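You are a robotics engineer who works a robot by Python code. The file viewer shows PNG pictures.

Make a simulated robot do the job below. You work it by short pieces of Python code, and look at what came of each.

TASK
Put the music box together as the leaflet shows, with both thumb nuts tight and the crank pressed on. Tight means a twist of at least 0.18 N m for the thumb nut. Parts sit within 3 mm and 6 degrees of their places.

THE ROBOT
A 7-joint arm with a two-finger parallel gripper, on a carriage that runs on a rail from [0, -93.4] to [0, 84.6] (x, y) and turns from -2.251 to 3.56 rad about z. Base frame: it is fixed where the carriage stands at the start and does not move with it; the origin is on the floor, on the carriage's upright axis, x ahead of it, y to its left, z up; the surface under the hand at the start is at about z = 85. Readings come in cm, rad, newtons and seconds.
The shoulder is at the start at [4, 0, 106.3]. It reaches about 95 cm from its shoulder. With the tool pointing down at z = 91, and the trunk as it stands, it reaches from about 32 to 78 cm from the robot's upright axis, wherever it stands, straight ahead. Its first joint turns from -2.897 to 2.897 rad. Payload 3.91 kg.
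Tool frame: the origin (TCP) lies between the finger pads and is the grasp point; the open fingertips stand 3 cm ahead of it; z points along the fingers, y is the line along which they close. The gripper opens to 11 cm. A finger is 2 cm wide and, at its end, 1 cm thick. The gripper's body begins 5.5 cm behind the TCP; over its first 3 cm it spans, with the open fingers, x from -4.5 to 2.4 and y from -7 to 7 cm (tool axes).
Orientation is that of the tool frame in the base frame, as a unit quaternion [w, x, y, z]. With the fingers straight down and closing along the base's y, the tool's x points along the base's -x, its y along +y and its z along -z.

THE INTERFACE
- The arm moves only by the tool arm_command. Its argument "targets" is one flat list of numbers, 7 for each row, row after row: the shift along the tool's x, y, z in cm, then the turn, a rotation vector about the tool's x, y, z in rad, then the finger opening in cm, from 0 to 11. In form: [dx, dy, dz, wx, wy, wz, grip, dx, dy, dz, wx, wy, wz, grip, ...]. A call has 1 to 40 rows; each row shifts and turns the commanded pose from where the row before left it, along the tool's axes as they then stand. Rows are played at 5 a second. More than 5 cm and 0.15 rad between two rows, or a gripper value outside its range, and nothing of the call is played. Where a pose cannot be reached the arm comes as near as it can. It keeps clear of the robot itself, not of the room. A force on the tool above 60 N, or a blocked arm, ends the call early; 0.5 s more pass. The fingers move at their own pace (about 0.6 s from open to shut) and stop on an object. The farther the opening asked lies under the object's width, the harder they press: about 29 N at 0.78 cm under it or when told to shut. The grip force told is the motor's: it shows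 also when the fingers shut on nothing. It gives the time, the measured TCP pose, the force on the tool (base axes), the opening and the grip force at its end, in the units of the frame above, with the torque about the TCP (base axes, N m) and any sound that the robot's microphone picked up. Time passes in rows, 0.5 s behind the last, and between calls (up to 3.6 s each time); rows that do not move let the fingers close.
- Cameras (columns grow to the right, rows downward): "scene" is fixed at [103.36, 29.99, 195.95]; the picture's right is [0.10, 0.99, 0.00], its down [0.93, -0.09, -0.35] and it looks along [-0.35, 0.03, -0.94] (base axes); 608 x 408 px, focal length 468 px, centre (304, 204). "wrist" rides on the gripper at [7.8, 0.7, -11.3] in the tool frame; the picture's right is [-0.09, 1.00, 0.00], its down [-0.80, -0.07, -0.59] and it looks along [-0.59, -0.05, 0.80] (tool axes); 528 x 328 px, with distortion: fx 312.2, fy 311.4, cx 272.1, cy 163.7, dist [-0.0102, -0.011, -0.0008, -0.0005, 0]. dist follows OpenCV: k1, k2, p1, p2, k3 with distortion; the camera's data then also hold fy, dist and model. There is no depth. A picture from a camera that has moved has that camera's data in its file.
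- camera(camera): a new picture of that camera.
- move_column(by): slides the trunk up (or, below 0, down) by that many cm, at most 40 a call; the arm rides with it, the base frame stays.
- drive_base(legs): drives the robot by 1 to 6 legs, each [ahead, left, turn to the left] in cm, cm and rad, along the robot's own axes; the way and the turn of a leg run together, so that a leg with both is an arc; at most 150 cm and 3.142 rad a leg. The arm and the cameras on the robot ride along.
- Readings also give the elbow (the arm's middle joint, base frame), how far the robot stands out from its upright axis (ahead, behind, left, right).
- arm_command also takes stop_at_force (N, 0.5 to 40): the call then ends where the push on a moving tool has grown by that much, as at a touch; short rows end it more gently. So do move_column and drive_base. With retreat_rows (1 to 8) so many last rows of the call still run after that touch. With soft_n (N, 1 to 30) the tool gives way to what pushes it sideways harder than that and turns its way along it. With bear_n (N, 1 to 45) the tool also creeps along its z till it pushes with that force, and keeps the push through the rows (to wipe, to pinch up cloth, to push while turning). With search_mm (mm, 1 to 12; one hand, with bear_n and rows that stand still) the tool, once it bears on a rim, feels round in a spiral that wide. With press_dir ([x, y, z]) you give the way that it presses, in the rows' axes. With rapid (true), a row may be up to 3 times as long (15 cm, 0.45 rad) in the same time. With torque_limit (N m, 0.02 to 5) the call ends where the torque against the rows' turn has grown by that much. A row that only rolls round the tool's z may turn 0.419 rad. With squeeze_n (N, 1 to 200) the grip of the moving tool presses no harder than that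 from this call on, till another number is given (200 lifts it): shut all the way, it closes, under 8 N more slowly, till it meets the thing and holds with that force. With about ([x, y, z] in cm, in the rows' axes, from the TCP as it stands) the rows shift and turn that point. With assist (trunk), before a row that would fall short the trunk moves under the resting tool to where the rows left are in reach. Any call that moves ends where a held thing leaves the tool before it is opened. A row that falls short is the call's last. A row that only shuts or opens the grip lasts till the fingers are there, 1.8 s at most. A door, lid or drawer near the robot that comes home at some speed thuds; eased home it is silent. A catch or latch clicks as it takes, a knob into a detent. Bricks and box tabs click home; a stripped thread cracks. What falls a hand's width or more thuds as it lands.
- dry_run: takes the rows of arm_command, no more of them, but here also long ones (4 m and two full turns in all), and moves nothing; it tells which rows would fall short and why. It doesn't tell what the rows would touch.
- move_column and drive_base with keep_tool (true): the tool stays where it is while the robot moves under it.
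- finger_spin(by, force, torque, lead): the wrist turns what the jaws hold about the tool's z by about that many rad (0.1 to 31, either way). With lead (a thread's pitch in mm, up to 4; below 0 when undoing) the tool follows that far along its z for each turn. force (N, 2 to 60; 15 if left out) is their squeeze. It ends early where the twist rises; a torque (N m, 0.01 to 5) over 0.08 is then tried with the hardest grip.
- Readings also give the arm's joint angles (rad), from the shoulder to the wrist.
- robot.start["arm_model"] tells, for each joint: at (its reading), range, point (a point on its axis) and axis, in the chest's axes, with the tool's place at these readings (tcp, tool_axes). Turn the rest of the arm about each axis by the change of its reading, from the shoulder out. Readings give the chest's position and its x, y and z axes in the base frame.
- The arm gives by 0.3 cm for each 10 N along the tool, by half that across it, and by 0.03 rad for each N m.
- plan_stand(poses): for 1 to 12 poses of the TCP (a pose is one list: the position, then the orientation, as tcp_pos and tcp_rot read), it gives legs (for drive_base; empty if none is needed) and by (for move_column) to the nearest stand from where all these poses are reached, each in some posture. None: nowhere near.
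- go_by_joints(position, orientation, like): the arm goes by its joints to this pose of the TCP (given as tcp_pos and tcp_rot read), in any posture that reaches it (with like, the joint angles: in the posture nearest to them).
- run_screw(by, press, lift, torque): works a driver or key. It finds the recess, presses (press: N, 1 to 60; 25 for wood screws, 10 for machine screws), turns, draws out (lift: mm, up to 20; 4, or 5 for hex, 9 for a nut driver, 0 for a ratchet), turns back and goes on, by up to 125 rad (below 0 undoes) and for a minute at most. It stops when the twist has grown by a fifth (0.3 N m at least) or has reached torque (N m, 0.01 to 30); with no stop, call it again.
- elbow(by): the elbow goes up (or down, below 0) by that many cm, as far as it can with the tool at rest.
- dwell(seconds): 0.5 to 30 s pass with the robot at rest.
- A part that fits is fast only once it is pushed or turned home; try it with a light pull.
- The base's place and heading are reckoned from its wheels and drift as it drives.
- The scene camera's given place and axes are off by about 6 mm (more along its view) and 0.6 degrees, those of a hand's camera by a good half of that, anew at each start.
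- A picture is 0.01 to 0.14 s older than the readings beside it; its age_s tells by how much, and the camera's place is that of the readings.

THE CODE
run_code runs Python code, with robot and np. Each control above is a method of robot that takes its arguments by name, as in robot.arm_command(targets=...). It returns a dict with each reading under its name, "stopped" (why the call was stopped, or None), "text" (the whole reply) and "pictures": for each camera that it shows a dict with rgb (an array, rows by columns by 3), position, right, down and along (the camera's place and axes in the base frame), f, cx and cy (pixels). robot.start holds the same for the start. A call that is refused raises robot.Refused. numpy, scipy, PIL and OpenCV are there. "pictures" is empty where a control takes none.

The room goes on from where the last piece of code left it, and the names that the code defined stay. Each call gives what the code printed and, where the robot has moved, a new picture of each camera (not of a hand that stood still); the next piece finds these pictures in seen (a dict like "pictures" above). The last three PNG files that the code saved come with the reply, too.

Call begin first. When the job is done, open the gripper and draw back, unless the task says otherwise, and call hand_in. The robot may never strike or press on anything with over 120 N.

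Request:
begin()

```text
The code runs in /workdir/runs/start0.
time_s: 0.0
tcp_pos: [45.8, -7.82, 114.21]
tcp_rot: [0.0, -0.001, 1.0, 0.0]
force: [0.6, -1.1, 0.2]
wrist_torque: [0.03, 0.01, 0.01]
opening: 11.0
grip_force: 0.0
joint angles: [-0.501, 0.131, -0.752, 1.829, 0.096, 1.218, -0.279]
elbow: [12.11, 1.35, 143.63]
trunk travel left (down, up): [-50.8, 8.2]
robot x, y, heading: [0.22, 0.16, -0.001]
stands out: [50.6, 20.9, 105.6, 114.4]
chest position: [0.0, 0.13, 106.27]
chest axes: [[1.0, 0.0, 0.0], [0.0, 1.0, 0.0], [0.0, 0.0, 1.0]]
at 0 s; pictures: scene, wrist
```

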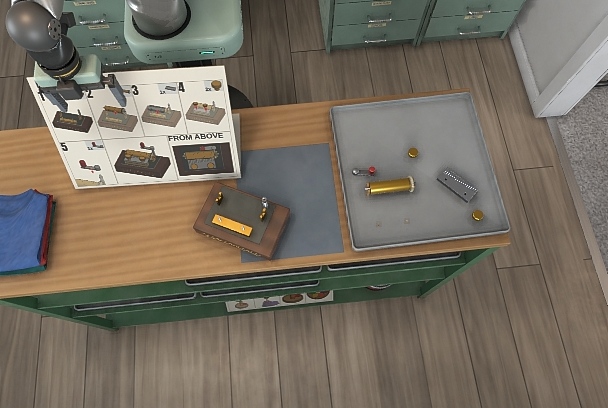

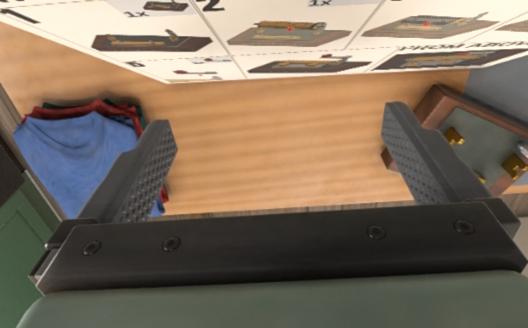

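```python
from PIL import Image
import cv2, json
s=robot.start
for k,v in s.items():
    if k not in('pictures','text'): print(k,v)
for k,p in s['pictures'].items():
    print(k,{a:b for a,b in p.items() if a!='rgb'})
sc=s['pictures']['scene']['rgb']
def crop(img,x0,y0,x1,y1,z,name):
    c=cv2.resize(np.ascontiguousarray(img[y0:y1,x0:x1]),None,fx=z,fy=z,interpolation=cv2.INTER_CUBIC)
    Image.fromarray(c).save(name)
crop(sc,20,55,250,200,5,'a.png')
crop(sc,180,160,310,275,8,'b.png')
crop(sc,325,85,520,260,6,'c.png')
```

```text
stopped None
time_s 0.0
tcp_pos [45.8, -7.82, 114.21]
tcp_rot [0.0, -0.001, 1.0, 0.0]
force [0.6, -1.1, 0.2]
wrist_torque [0.03, 0.01, 0.01]
opening 11.0
grip_force 0.0
joint angles [-0.501, 0.131, -0.752, 1.829, 0.096, 1.218, -0.279]
elbow [12.11, 1.35, 143.63]
trunk travel left (down, up) [-50.8, 8.2]
robot x, y, heading [0.22, 0.16, -0.001]
stands out [50.6, 20.9, 105.6, 114.4]
chest position [0.0, 0.13, 106.27]
chest axes [[1.0, 0.0, 0.0], [0.0, 1.0, 0.0], [0.0, 0.0, 1.0]]
arm_model {'at': [-0.50091, 0.13125, -0.75171, 1.82893, 0.09512, 1.21807, -0.27943], 'range': [[-2.86234, 2.86234], [-1.46608, 2.05949], [-2.56563, 2.56563], [0.03491, 2.56563], [-2.86234, 2.86234], [-2.00713, 2.00713], [-3.00197, 3.00197]], 'point': [[4.0, 0.0, -16.0], [4.0, 0.0, 0.0], [5.31, 0.72, 11.3], [12.0, 1.44, 37.31], [23.74, -1.56, 36.86], [45.82, -7.9, 28.41], [45.82, -7.9, 21.41]], 'axis': [[0.0, 0.0, -1.0], [-0.4802, 0.8772, 0.0], [0.1147, 0.0628, 0.9914], [0.2431, 0.9659, -0.0893], [0.902, -0.2589, -0.3454], [0.2759, 0.9612, -0.0001], [0.0001, -0.0001, -1.0]], 'slides': [False, False, False, False, False, False, False], 'tcp': [45.82, -7.9, 7.91], 'tool_axes': [[-1.0, 0.0001, -0.0001], [0.0001, 1.0, -0.0001], [0.0001, -0.0001, -1.0]]}
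scene {'position': array([103.36,  29.99, 195.95]), 'right': array([0.1005, 0.9949, 0.    ]), 'down': array([ 0.9331, -0.0943, -0.347 ]), 'along': array([-0.3452,  0.0349, -0.9379]), 'f': 467.6, 'cx': 304.0, 'cy': 204.0, 'age_s': 0.059}
wrist {'position': array([ 37.86,  -7.25, 125.39]), 'right': array([0.0881, 0.9961, 0.0011]), 'down': array([ 0.8008, -0.0715,  0.5946]), 'along': array([ 0.5924, -0.0516, -0.804 ]), 'f': 312.2, 'cx': 272.1, 'cy': 163.7, 'fy': 311.4, 'dist': array([-0.0102, -0.011 , -0.0008, -0.0005,  0.    ]), 'model': 'radial', 'age_s': 0.034}
at 0 s; pictures: a.png, b.png, c.png
```

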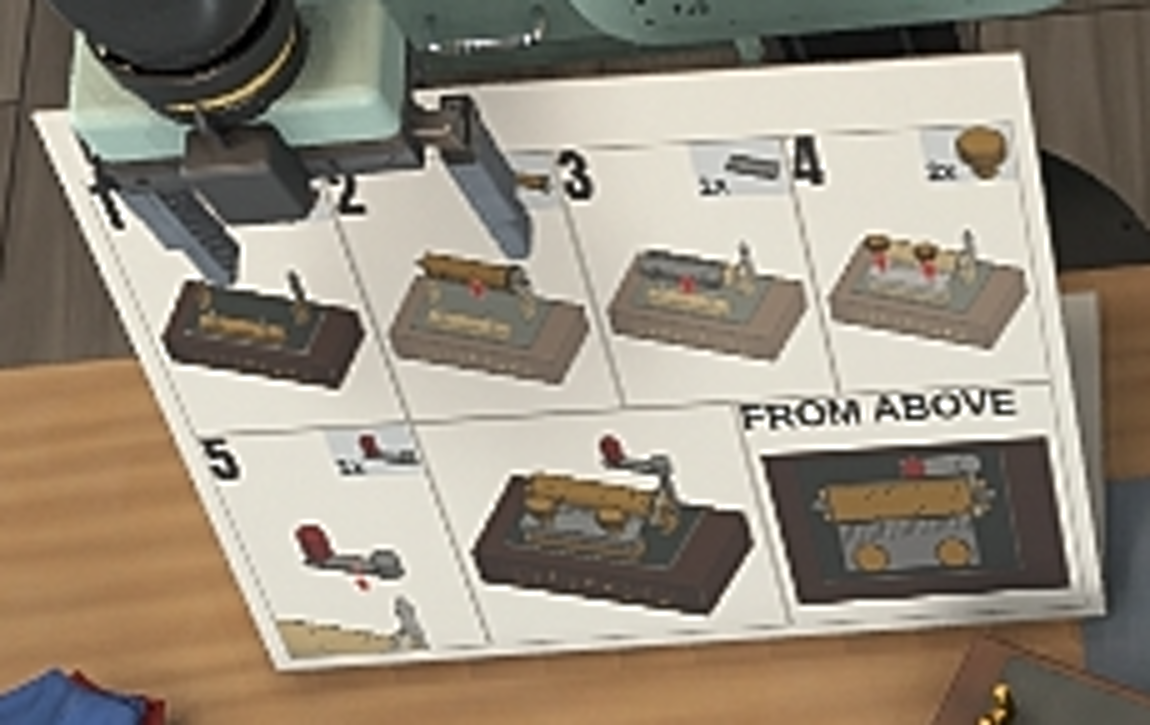

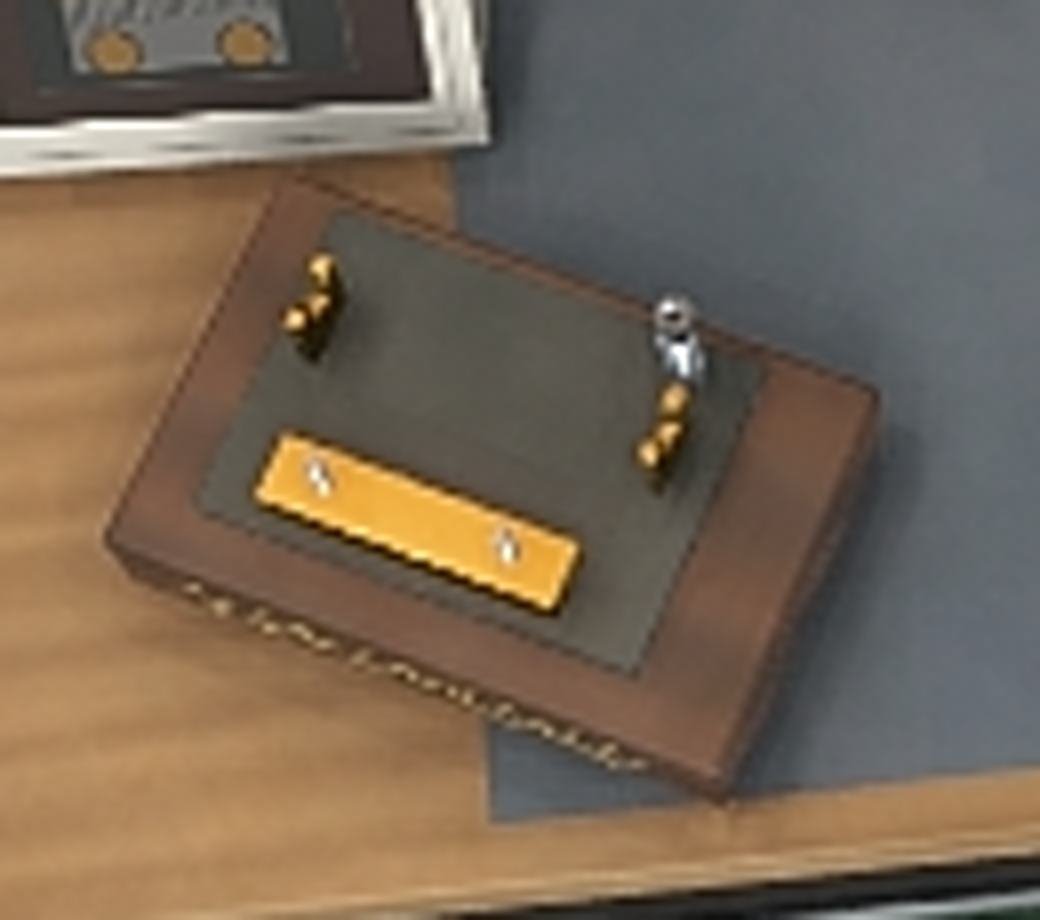

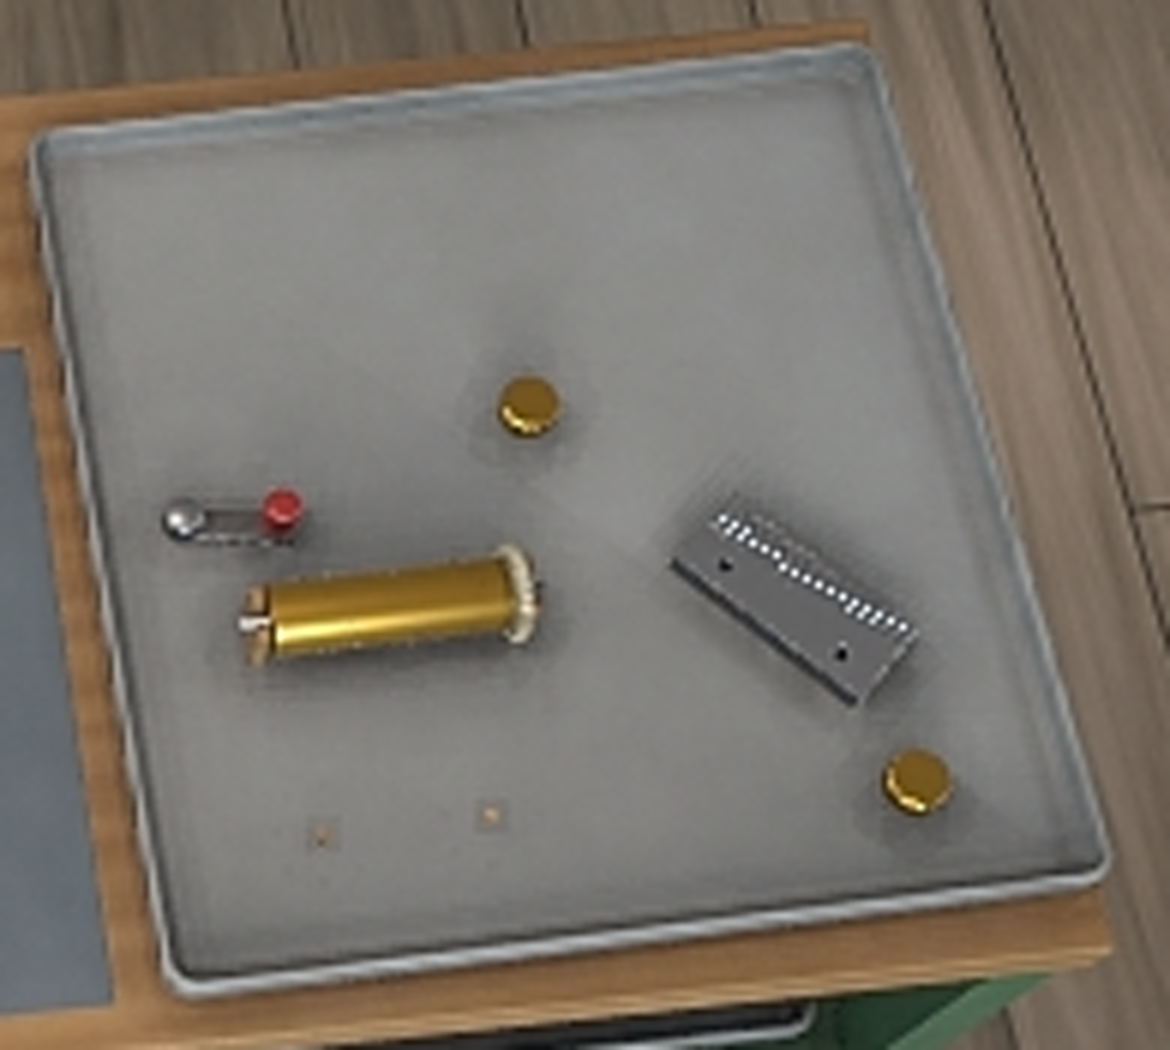

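```python
from scipy.spatial.transform import Rotation as Rot
import pickle
np.set_printoptions(precision=3,suppress=True,linewidth=150)
def q2R(q): return Rot.from_quat([q[1],q[2],q[3],q[0]]).as_matrix()
def R2q(R):
    q=Rot.from_matrix(R).as_quat(); return [q[3],q[0],q[1],q[2]]
def ray(p,u,v):
    fx=p['f']; fy=p.get('fy',fx)
    if 'dist' in p:
        K=np.array([[fx,0,p['cx']],[0,fy,p['cy']],[0,0,1.]])
        x,y=cv2.undistortPoints(np.array([[[u,v]]],float),K,np.array(p['dist'],float))[0,0]
    else: x,y=(u-p['cx'])/fx,(v-p['cy'])/fy
    d=x*np.array(p['right'])+y*np.array(p['down'])+np.array(p['along'])
    return np.array(p['position'],float),d/np.linalg.norm(d)
def atz(p,u,v,z):
    o,d=ray(p,u,v); return o+d*(z-o[2])/d[2]
def proj(p,X):
    X=np.atleast_2d(np.array(X,float))-np.array(p['position'])
    c=np.stack([X@np.array(p['right']),X@np.array(p['down']),X@np.array(p['along'])],1)
    x=c[:,0]/c[:,2]; y=c[:,1]/c[:,2]
    if 'dist' in p:
        k1,k2,p1,p2,k3=p['dist']; r2=x*x+y*y; s=1+k1*r2+k2*r2*r2+k3*r2**3
        x,y=x*s+2*p1*x*y+p2*(r2+2*x*x), y*s+p1*(r2+2*y*y)+2*p2*x*y
    return np.stack([p['cx']+p['f']*x,p['cy']+p.get('fy',p['f'])*y],1)
def tri(obs):
    A=np.zeros((3,3)); b=np.zeros(3)
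    for p,u,v in obs:
        o,d=ray(p,u,v); M=np.eye(3)-np.outer(d,d); A+=M; b+=M@o
    X=np.linalg.solve(A,b)
    return X,[ (proj(p,X)[0]-[u,v]).round(1).tolist() for p,u,v in obs]
S0=s['pictures']['scene']; W0=s['pictures']['wrist']
for n,(u,v,z) in dict(boxA=(216.5,181.7,88),boxB=(290,208.5,88),boxC=(270,256.5,88),boxD=(193,227,88),
   stud1=(219.7,219,90),stud2=(243,228,90),crank=(355,171.3,86),knob=(372,169.7,88),cylL=(365,189,87),cylR=(415,183,87),
   nut1=(413,152,87),nut2=(478,215,87),h1=(445.7,179,86),h2=(465,194,86),leafBL=(75,188.5,85),leafBR=(241,177,85),
   tray1=(330,108,86),tray2=(470,93,86),tray3=(510,230,86),tray4=(353,250,86)).items():
    print(n,atz(S0,u,v,z))
print(tri([(S0,75,188.5),(W0,165,82)]))
print(tri([(S0,241,177),(W0,470,68)]))
```

```text
boxA [55.497 12.793 88.   ]
boxB [64.454 30.472 88.   ]
boxC [75.983 24.683 88.   ]
boxD [66.83   6.714 88.   ]
stud1 [66.141 13.524 90.   ]
stud2 [68.947 18.934 90.   ]
crank [55.284 48.042 86.   ]
knob [56.151 52.054 88.   ]
cylL [60.801 49.706 87.   ]
cylR [60.451 62.511 87.   ]
nut1 [51.807 63.585 87.   ]
nut2 [70.441 76.388 87.   ]
h1 [59.752 70.824 86.   ]
h2 [64.3  74.83 86.  ]
leafBL [ 52.418 -23.81   85.   ]
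leafBR [53.483 18.664 85.   ]
tray1 [35.971 43.892 86.   ]
tray2 [35.114 82.744 86.   ]
tray3 [74.753 83.743 86.   ]
tray4 [75.888 44.681 86.   ]
(array([ 52.61, -23.25,  85.36]), [[1.6, -0.0], [-2.5, 0.9]])
(array([53.929, 18.189, 84.956]), [[-1.7, 1.8], [5.1, -2.9]])
at 0 s; pictures: none, as the robot has not moved
```

```python
for z in (100,105,108,110,112): print(z,atz(S0,26.5,77.5,z),atz(S0,224,65.5,z))
LAST=dict(s)
LOG=[]
def upd(r):
    global LAST
    if 'tcp_pos' in r: LAST=r
    return r
def pose(): return np.array(LAST['tcp_pos'],float), q2R(LAST['tcp_rot'])
def Rdown(yaw,pitch=0.):
    # yaw about base z (deg); pitch about tool y (deg): positive tips the camera's view towards straight down
    R0=np.array([[-1,0,0],[0,1,0],[0,0,-1.]])
    return Rot.from_euler('z',yaw,degrees=True).as_matrix()@R0@Rot.from_euler('y',pitch,degrees=True).as_matrix()
print(Rdown(0,30)@np.array([-0.59,-0.05,0.8]), Rdown(0,30)[:,2])
r=robot.dry_run(targets=[0,0,-5,0,0,0,11]); print(r)
```

```text
100 [ 28.64  -30.263 100.   ] [ 29.969  17.652 100.   ]
105 [ 32.534 -27.123 105.   ] [ 33.794  18.295 105.   ]
108 [ 34.87  -25.239 108.   ] [ 36.088  18.681 108.   ]
110 [ 36.428 -23.984 110.   ] [ 37.618  18.938 110.   ]
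112 [ 37.985 -22.728 112.   ] [ 39.148  19.195 112.   ]
[ 0.111 -0.05  -0.988] [-0.5    0.    -0.866]
{'stopped': None, 'text': 'every row is in reach', 'every row is in reach': '', 'pictures': {}}
at 0 s; pictures: scene, wrist
```

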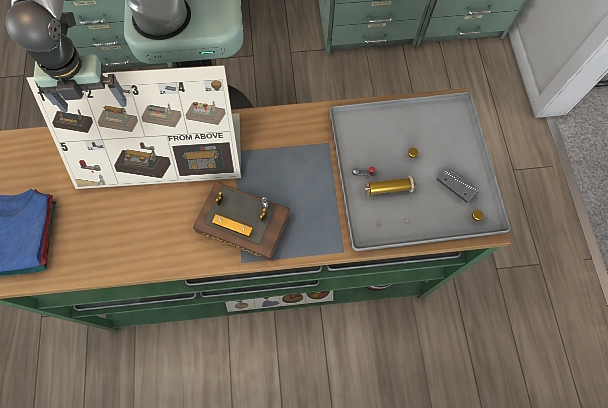

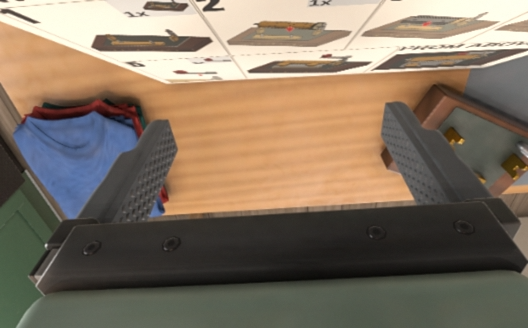

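```python
GRIP=11.0
def mkrows(p0,R0,p1,R1,grip,step=3.0,rstep=0.12,nmin=1):
    rv=Rot.from_matrix(R0.T@R1).as_rotvec()
    n=int(max(nmin,np.ceil(np.linalg.norm(p1-p0)/step),np.ceil(np.linalg.norm(rv)/rstep)))
    rows=[];R=R0.copy()
    for i in range(n):
        d=R.T@((p1-p0)/n); rows.append(list(d)+list(rv/n)+[grip]); R=R@Rot.from_rotvec(rv/n).as_matrix()
    return rows
def show(r):
    print({k:r[k] for k in ('time_s','tcp_pos','tcp_rot','force','wrist_torque','opening','grip_force','joint angles') if k in r}, 'STOP:' ,r.get('stopped'))
    std=('time_s','tcp_pos','tcp_rot','force','wrist_torque','opening','grip_force','joint angles','elbow','trunk travel','robot x','stands out','chest ')
    for l in r['text'].split('\n'):
        if not l.startswith(std): print('   >',l)
def cmd(rows,quiet=False,**kw):
    r=None
    for i in range(0,len(rows),40):
        r=upd(robot.arm_command(targets=[float(x) for row in rows[i:i+40] for x in row],**kw))
        if r['stopped']: break
    if not quiet or r['stopped']: show(r)
    return r
def goto(p=None,R=None,grip=None,step=3.0,rstep=0.12,nmin=1,check=True,quiet=False,**kw):
    global GRIP
    p0,R0=pose()
    p=p0 if p is None else np.array(p,float); R=R0 if R is None else R
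    if grip is not None: GRIP=grip
    rows=mkrows(p0,R0,p,R,GRIP,step,rstep,nmin)
    if check:
        d=robot.dry_run(targets=[float(x) for row in rows[:40] for x in row])
        if 'every row is in reach' not in d['text']:
            print('DRY:',d['text']); raise RuntimeError('not reachable')
    return cmd(rows,quiet=quiet,**kw)
PICS={}
def snap(name,cam='wrist'):
    r=robot.camera(camera=cam); p=dict(r['pictures'][cam]); p['tcp']=pose(); PICS[name]=p; return p
def big(p,name='a.png',z=2.5,box=None):
    img=p['rgb']
    if box is None: box=(0,0,img.shape[1],img.shape[0])
    crop(img,*box,z,name)
goto([60,-5,120])
for yaw in (170,-170):
    p0,R0=pose()
    rows=mkrows(p0,R0,p0,Rdown(yaw),11)
    print(yaw,robot.dry_run(targets=[float(x) for row in rows for x in row])['text'])
```

```text
{'time_s': 1.7, 'tcp_pos': [60.06, -5.02, 120.02], 'tcp_rot': [-0.001, -0.001, 1.0, 0.0], 'force': [-0.8, -0.2, 0.3], 'wrist_torque': [-0.01, -0.01, 0.02], 'opening': 11.0, 'grip_force': 0.1, 'joint angles': [-0.311, 0.524, -0.665, 1.168, 0.312, 1.55, -0.293]} STOP: None
   > joints allow a turn about the tool's z of: [3.665, -2.967]
170 every row is in reach
-170 every row is in reach
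at 2 s; pictures: scene, wrist
```

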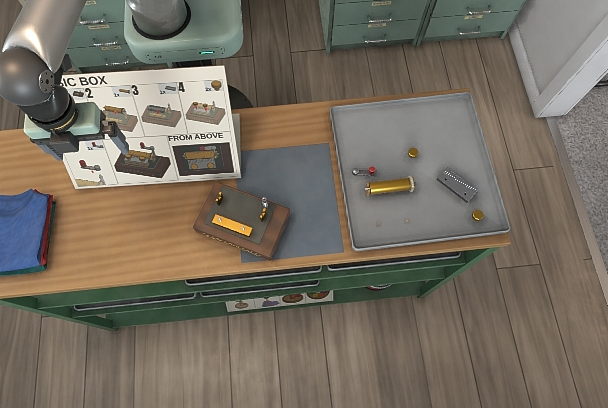

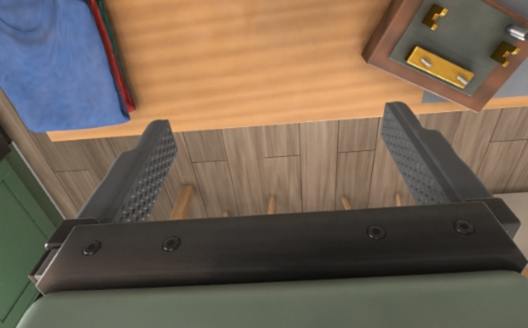

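```python
snap('box_far0')
goto(None,Rdown(-90),quiet=True)
goto([62,-3,112],Rdown(-175,-10))
big(snap('leaf0'))
```

```text
{'time_s': 7.8, 'tcp_pos': [61.93, -2.92, 111.93], 'tcp_rot': [0.004, 0.995, 0.042, -0.086], 'force': [0.0, 0.0, -0.2], 'wrist_torque': [0.01, -0.01, -0.02], 'opening': 11.0, 'grip_force': 0.0, 'joint angles': [-0.513, 0.904, -1.216, 1.121, 0.731, 1.738, 2.555]} STOP: None
   > joints allow a turn about the tool's z of: [0.524, -6.109]
at 8 s; pictures: scene, wrist, a.png
```

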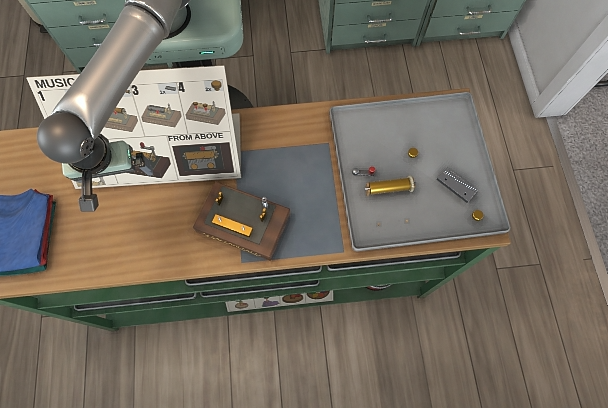

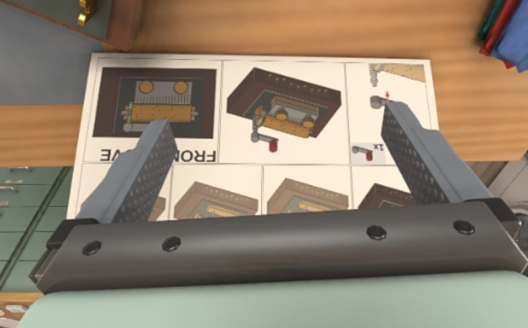

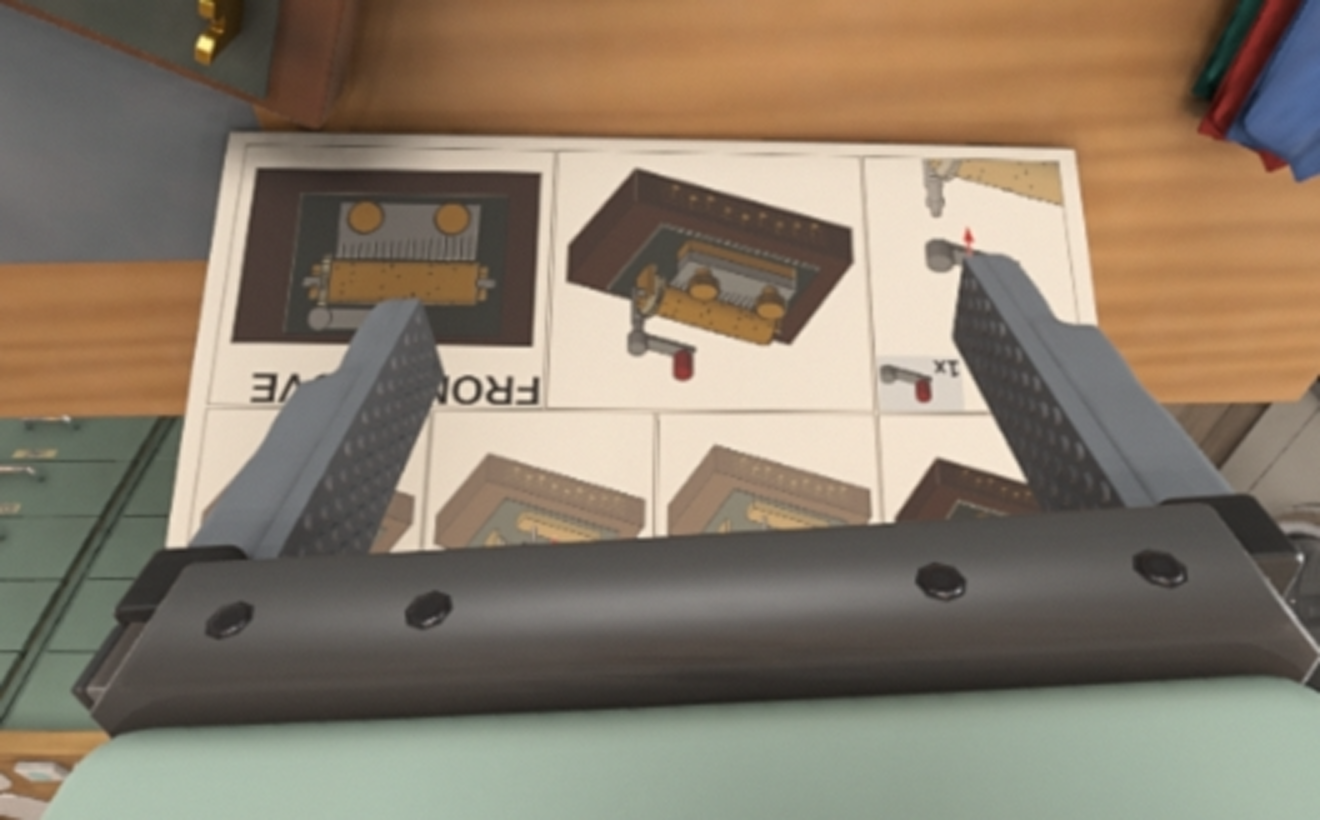

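```python
CAMT=np.array([7.8,0.7,-11.3]); CR=np.array([-0.09,1.0,0.0]); CD=np.array([-0.8,-0.07,-0.59]); CA=np.array([-0.59,-0.05,0.8])
def viewpose(T,R,dist,uv=(272,100)):
    d=CA+CR*(uv[0]-272)/312+CD*(uv[1]-164)/312; d/=np.linalg.norm(d)
    return np.array(T,float)-R@(d*dist)-R@CAMT
def rot180(p,name,z=3,box=(100,0,430,220)):
    img=p['rgb'][box[1]:box[3],box[0]:box[2]][::-1,::-1]
    crop(img,0,0,img.shape[1],img.shape[0],z,name)
R=Rdown(-175,-15)
for i,(T,nm) in enumerate([((49.7,9,90.5),'a.png'),((49.7,-3,90.5),'b.png'),((49.7,-15,90.5),'c.png')]):
    p=viewpose(T,R,26); print(p)
    goto(p,R,quiet=True); rot180(snap('leafB%d'%i),nm,4)
```

```text
[ 55.875   9.327 101.562]
[ 55.875  -2.673 101.562]
[ 55.875 -14.673 101.562]
at 12 s; pictures: scene, wrist, a.png, b.png, c.png
```

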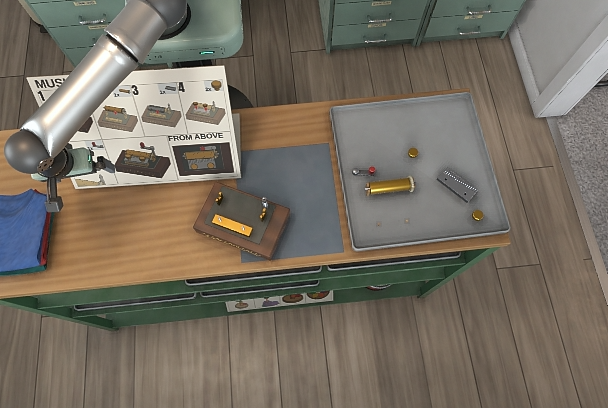

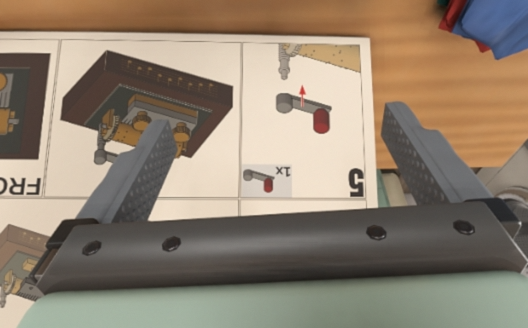

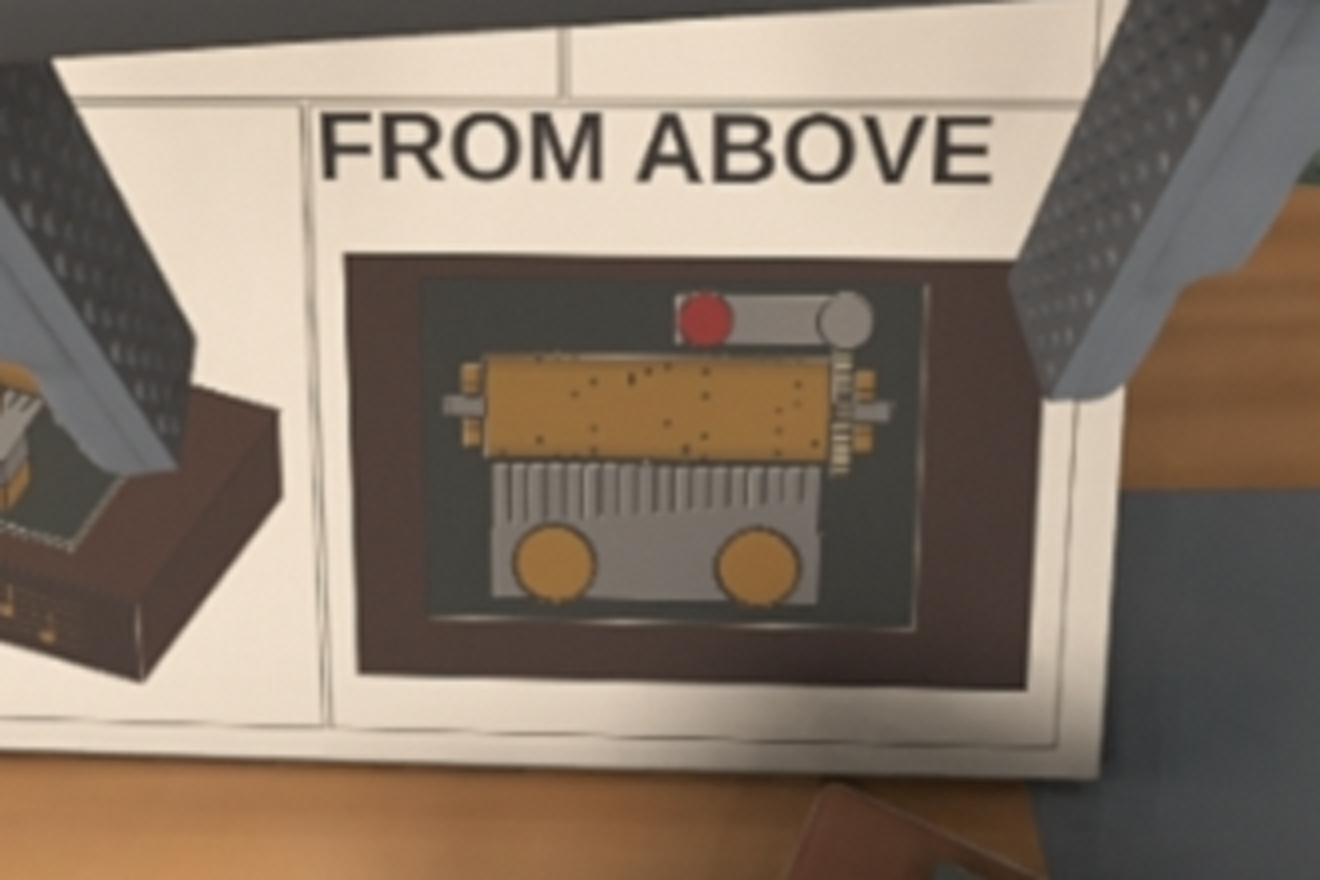

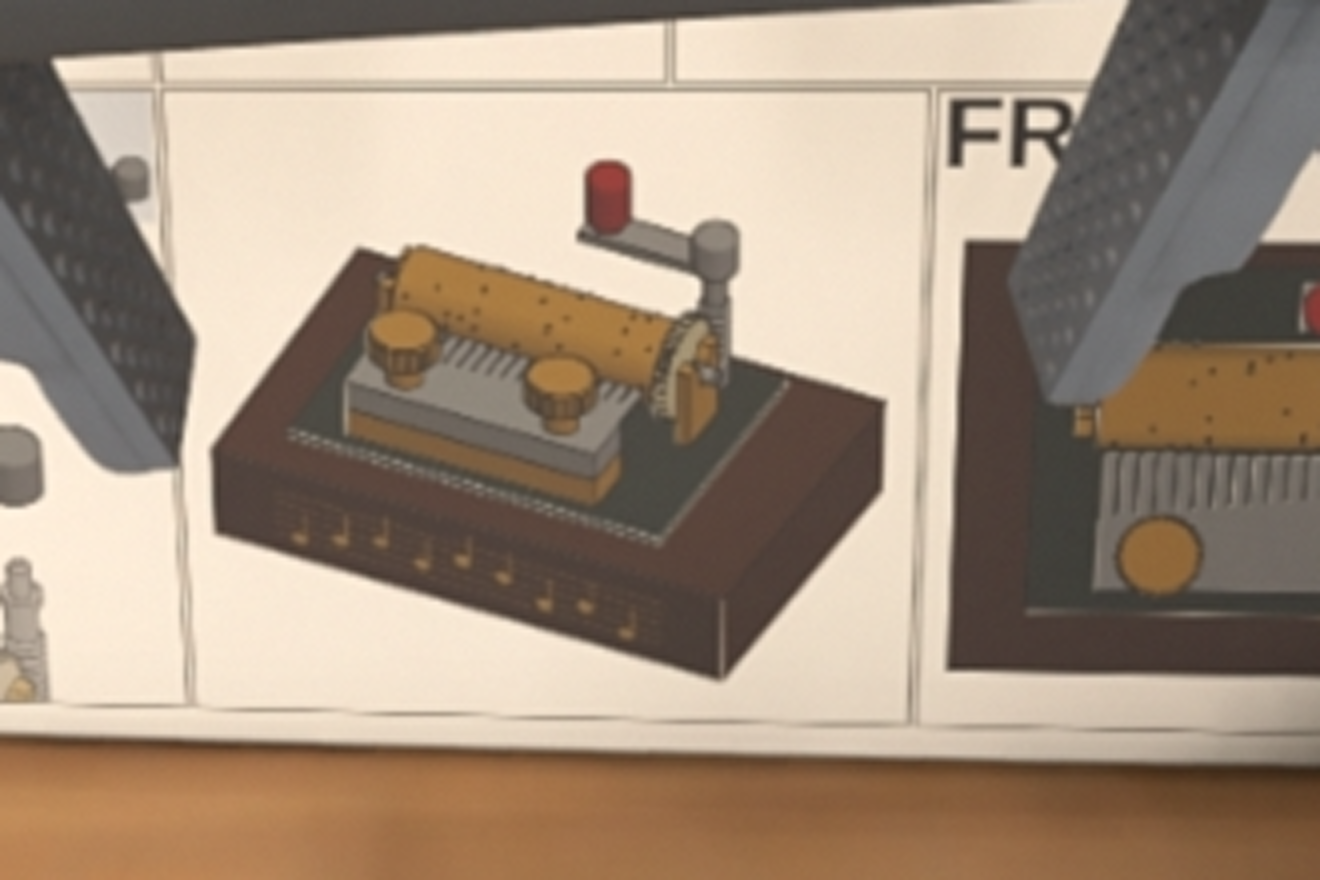

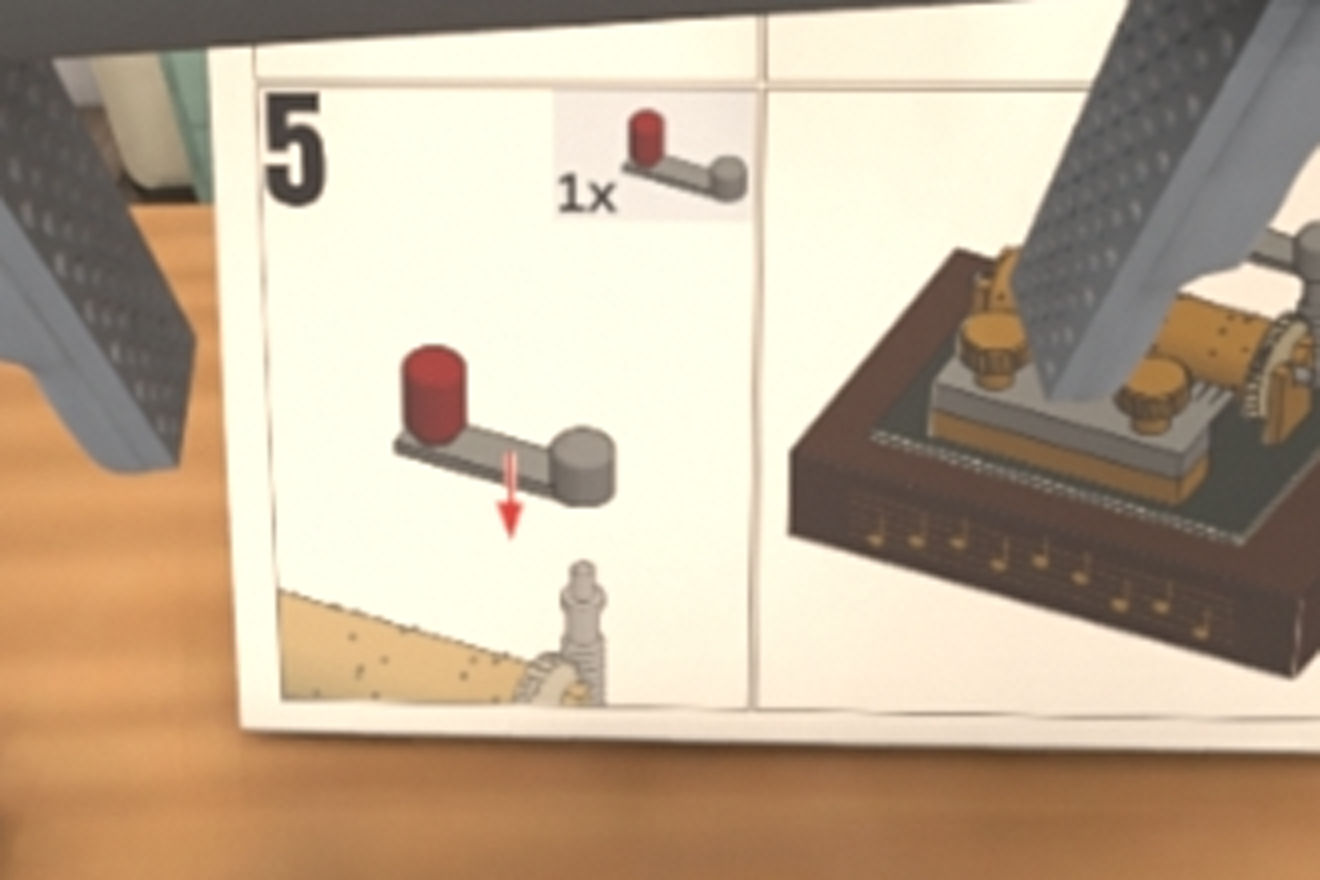

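```python
R=Rdown(-175,-15)
for i,(T,nm) in enumerate([((42.8,-14,102),'a.png'),((42.8,-3,102),'b.png'),((42.8,8,102),'c.png')]):
    p=viewpose(T,R,27); print(p)
    if i==0: goto([56,-14,110],R,quiet=True)
    goto(p,R,quiet=True); rot180(snap('leafT%d'%i),nm,3.5,(60,0,470,220))
```

```text
[ 49.615 -13.652 113.83 ]
[ 49.615  -2.652 113.83 ]
[ 49.615   8.348 113.83 ]
at 16 s; pictures: scene, wrist, a.png, b.png, c.png
```

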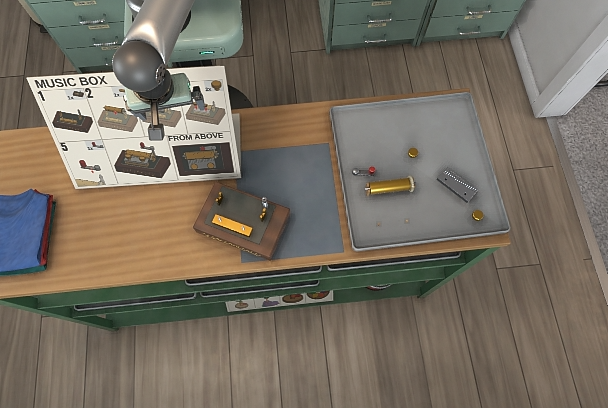

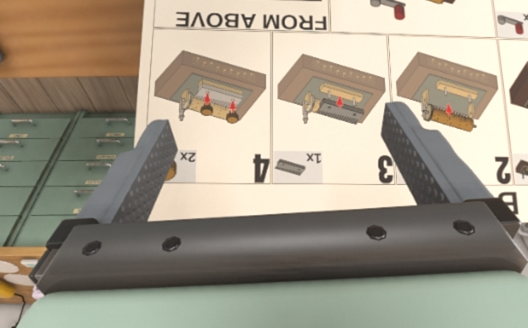

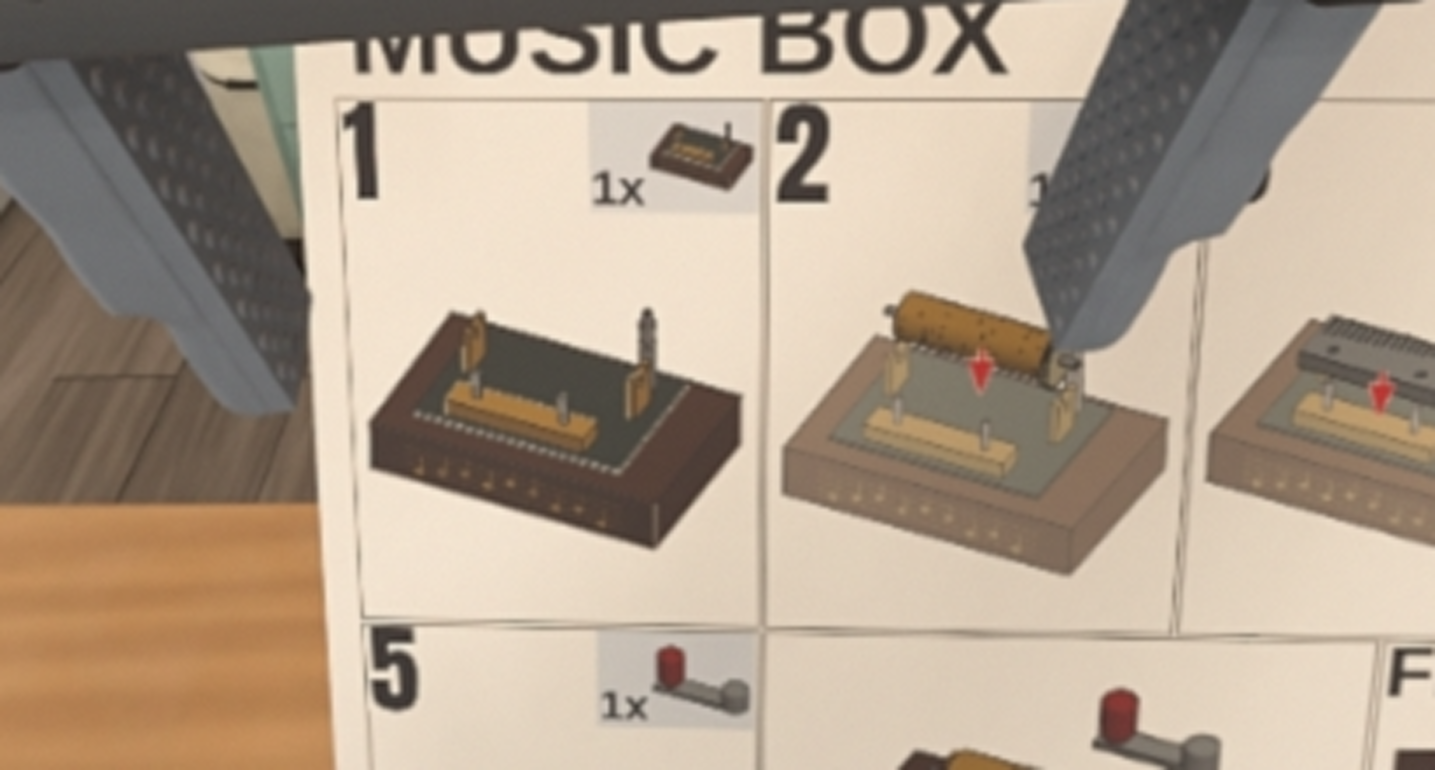

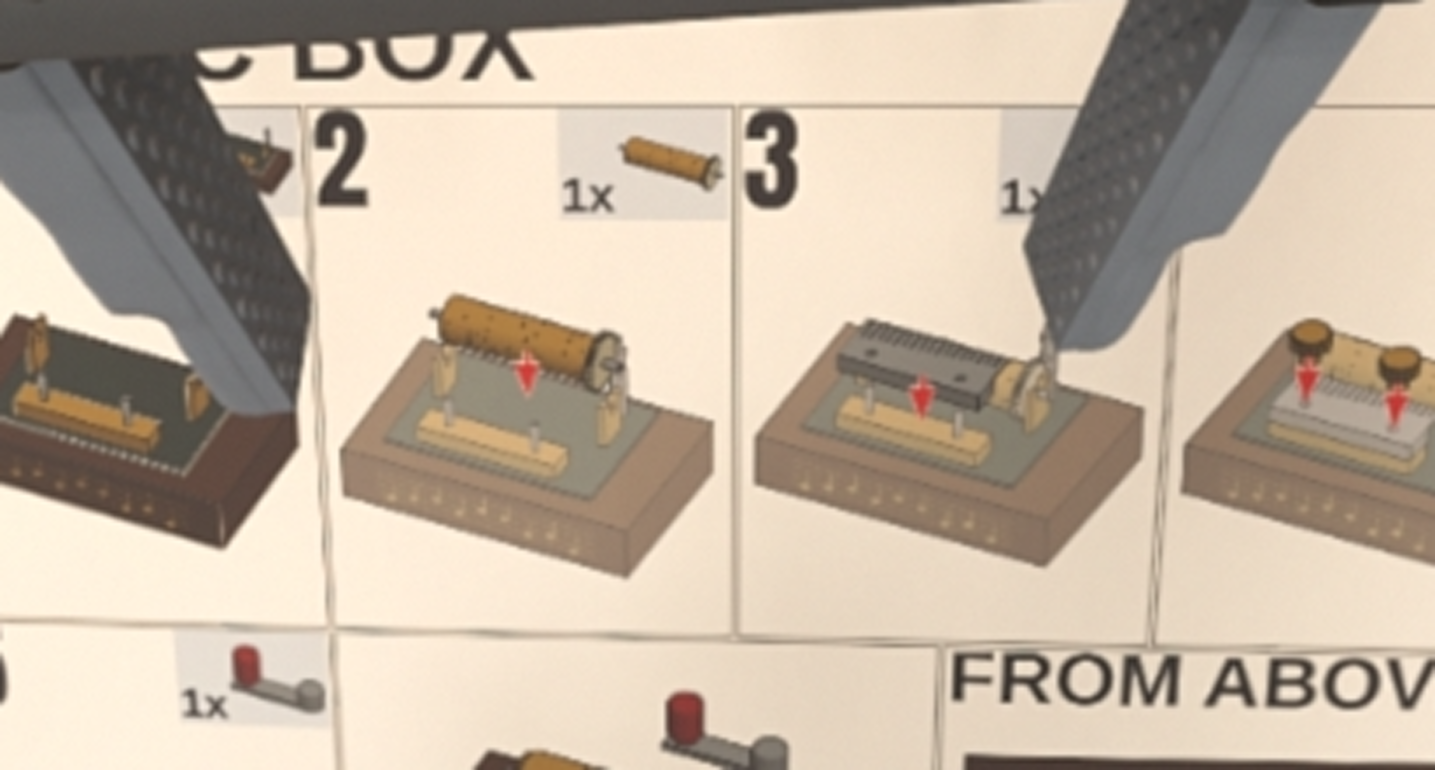

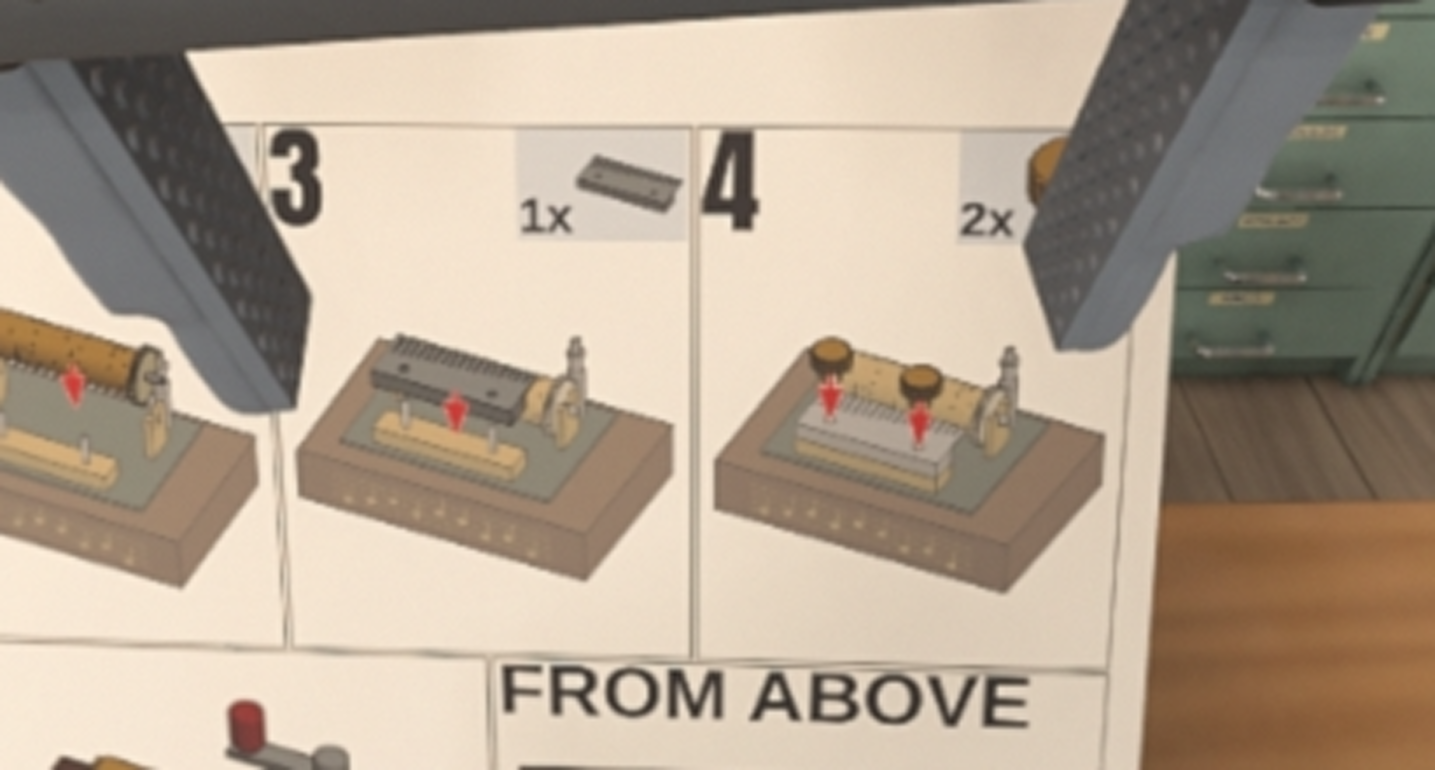

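```python
goto([58,3,120],Rdown(-120),quiet=True)
goto([58,0,120],Rdown(0))
P=[[69,19,92],[66,13,92],[70.4,76.4,89],[52,63,89],[60,56,89],[62,72,89],[55,48,89]]
print(robot.plan_stand(poses=[list(map(float,p))+list(map(float,R2q(Rdown(0)))) for p in P]))
r=upd(robot.drive_base(legs=[[0,44,0]])); print(r['text'])
```

```text
{'time_s': 22.6, 'tcp_pos': [57.82, -0.12, 120.09], 'tcp_rot': [0.003, -0.003, 1.0, 0.002], 'force': [-0.2, -1.1, -0.2], 'wrist_torque': [-0.02, 0.01, -0.03], 'opening': 11.0, 'grip_force': 0.0, 'joint angles': [-0.478, 0.456, -0.731, 1.283, 0.304, 1.508, -0.225]} STOP: None
   > joints allow a turn about the tool's z of: [3.665, -2.967]
{'stopped': None, 'text': 'legs: None\nby: None', 'legs': None, 'by': None, 'pictures': {}}
time_s: 25.4
tcp_pos: [58.01, 43.34, 120.16]
tcp_rot: [0.003, 0.0, 1.0, 0.002]
force: [-0.2, 0.4, -0.3]
wrist_torque: [-0.01, 0.01, -0.02]
opening: 11.0
grip_force: 0.1
joint angles: [-0.478, 0.457, -0.733, 1.281, 0.304, 1.508, -0.222]
elbow: [22.41, 50.01, 139.17]
trunk travel left (down, up): [-50.7, 8.3]
robot x, y, heading: [0.03, 43.51, -0.005]
stands out: [62.5, 20.9, 62.1, 158.0]
chest position: [-0.04, 43.49, 106.24]
chest axes: [[1.0, -0.0016, -0.0002], [0.0016, 1.0, -0.0001], [0.0002, 0.0001, 1.0]]
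at 25 s; pictures: scene, wrist
```

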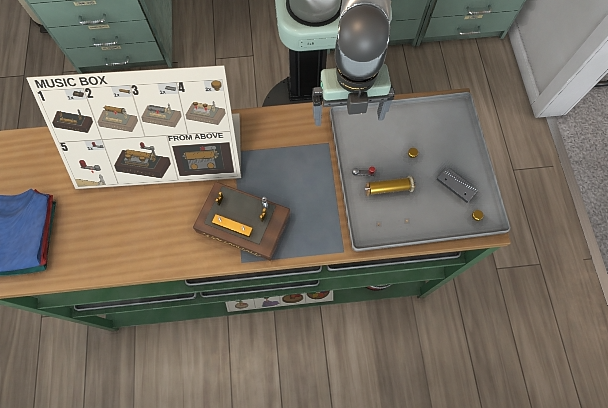

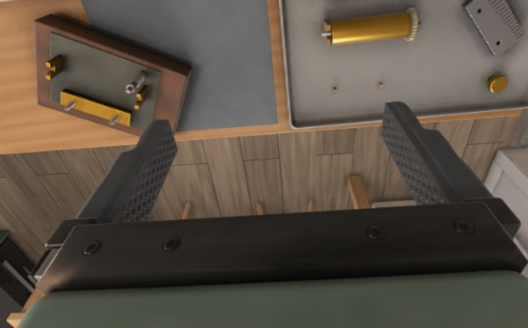

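```python
def tryview(name,T,yaw,pitch,dist,uv=(272,90),zmin=99.0):
    R=Rdown(yaw,pitch); p=viewpose(T,R,dist,uv)
    print(name,p)
    if p[2]<zmin: print('too low'); return None
    try: goto(p,R,quiet=True)
    except RuntimeError: return None
    robot.dwell(seconds=0.5)
    return snap(name)
BC=(65.5,18.5,90)
goto([60,30,110],Rdown(-27),quiet=True)
p=tryview('b1',BC,-27,0,24); 
if p: big(p,'a.png',3,(50,0,490,220))
p=tryview('b2',BC,-72,0,24); 
if p: big(p,'b.png',3,(50,0,490,220))
p=tryview('b3',BC,-117,0,24); 
if p: big(p,'c.png',3,(50,0,490,220))
show(LAST)
```

```text
b1 [ 64.114  19.3   100.77 ]
b2 [ 65.086  20.046 100.77 ]
b3 [ 66.3    19.886 100.77 ]
{'time_s': 33.1, 'tcp_pos': [66.1, 19.76, 100.69], 'tcp_rot': [0.0, 0.854, 0.52, 0.0], 'force': [0.3, 0.6, 0.1], 'wrist_torque': [-0.03, 0.0, 0.02], 'opening': 11.0, 'grip_force': 0.1, 'joint angles': [-0.047, 1.033, -0.965, 1.016, 0.796, 1.424, 1.309]} STOP: None
   > joints allow a turn about the tool's z of: [1.745, -4.712]
at 34 s; pictures: scene, wrist, a.png, b.png, c.png
```

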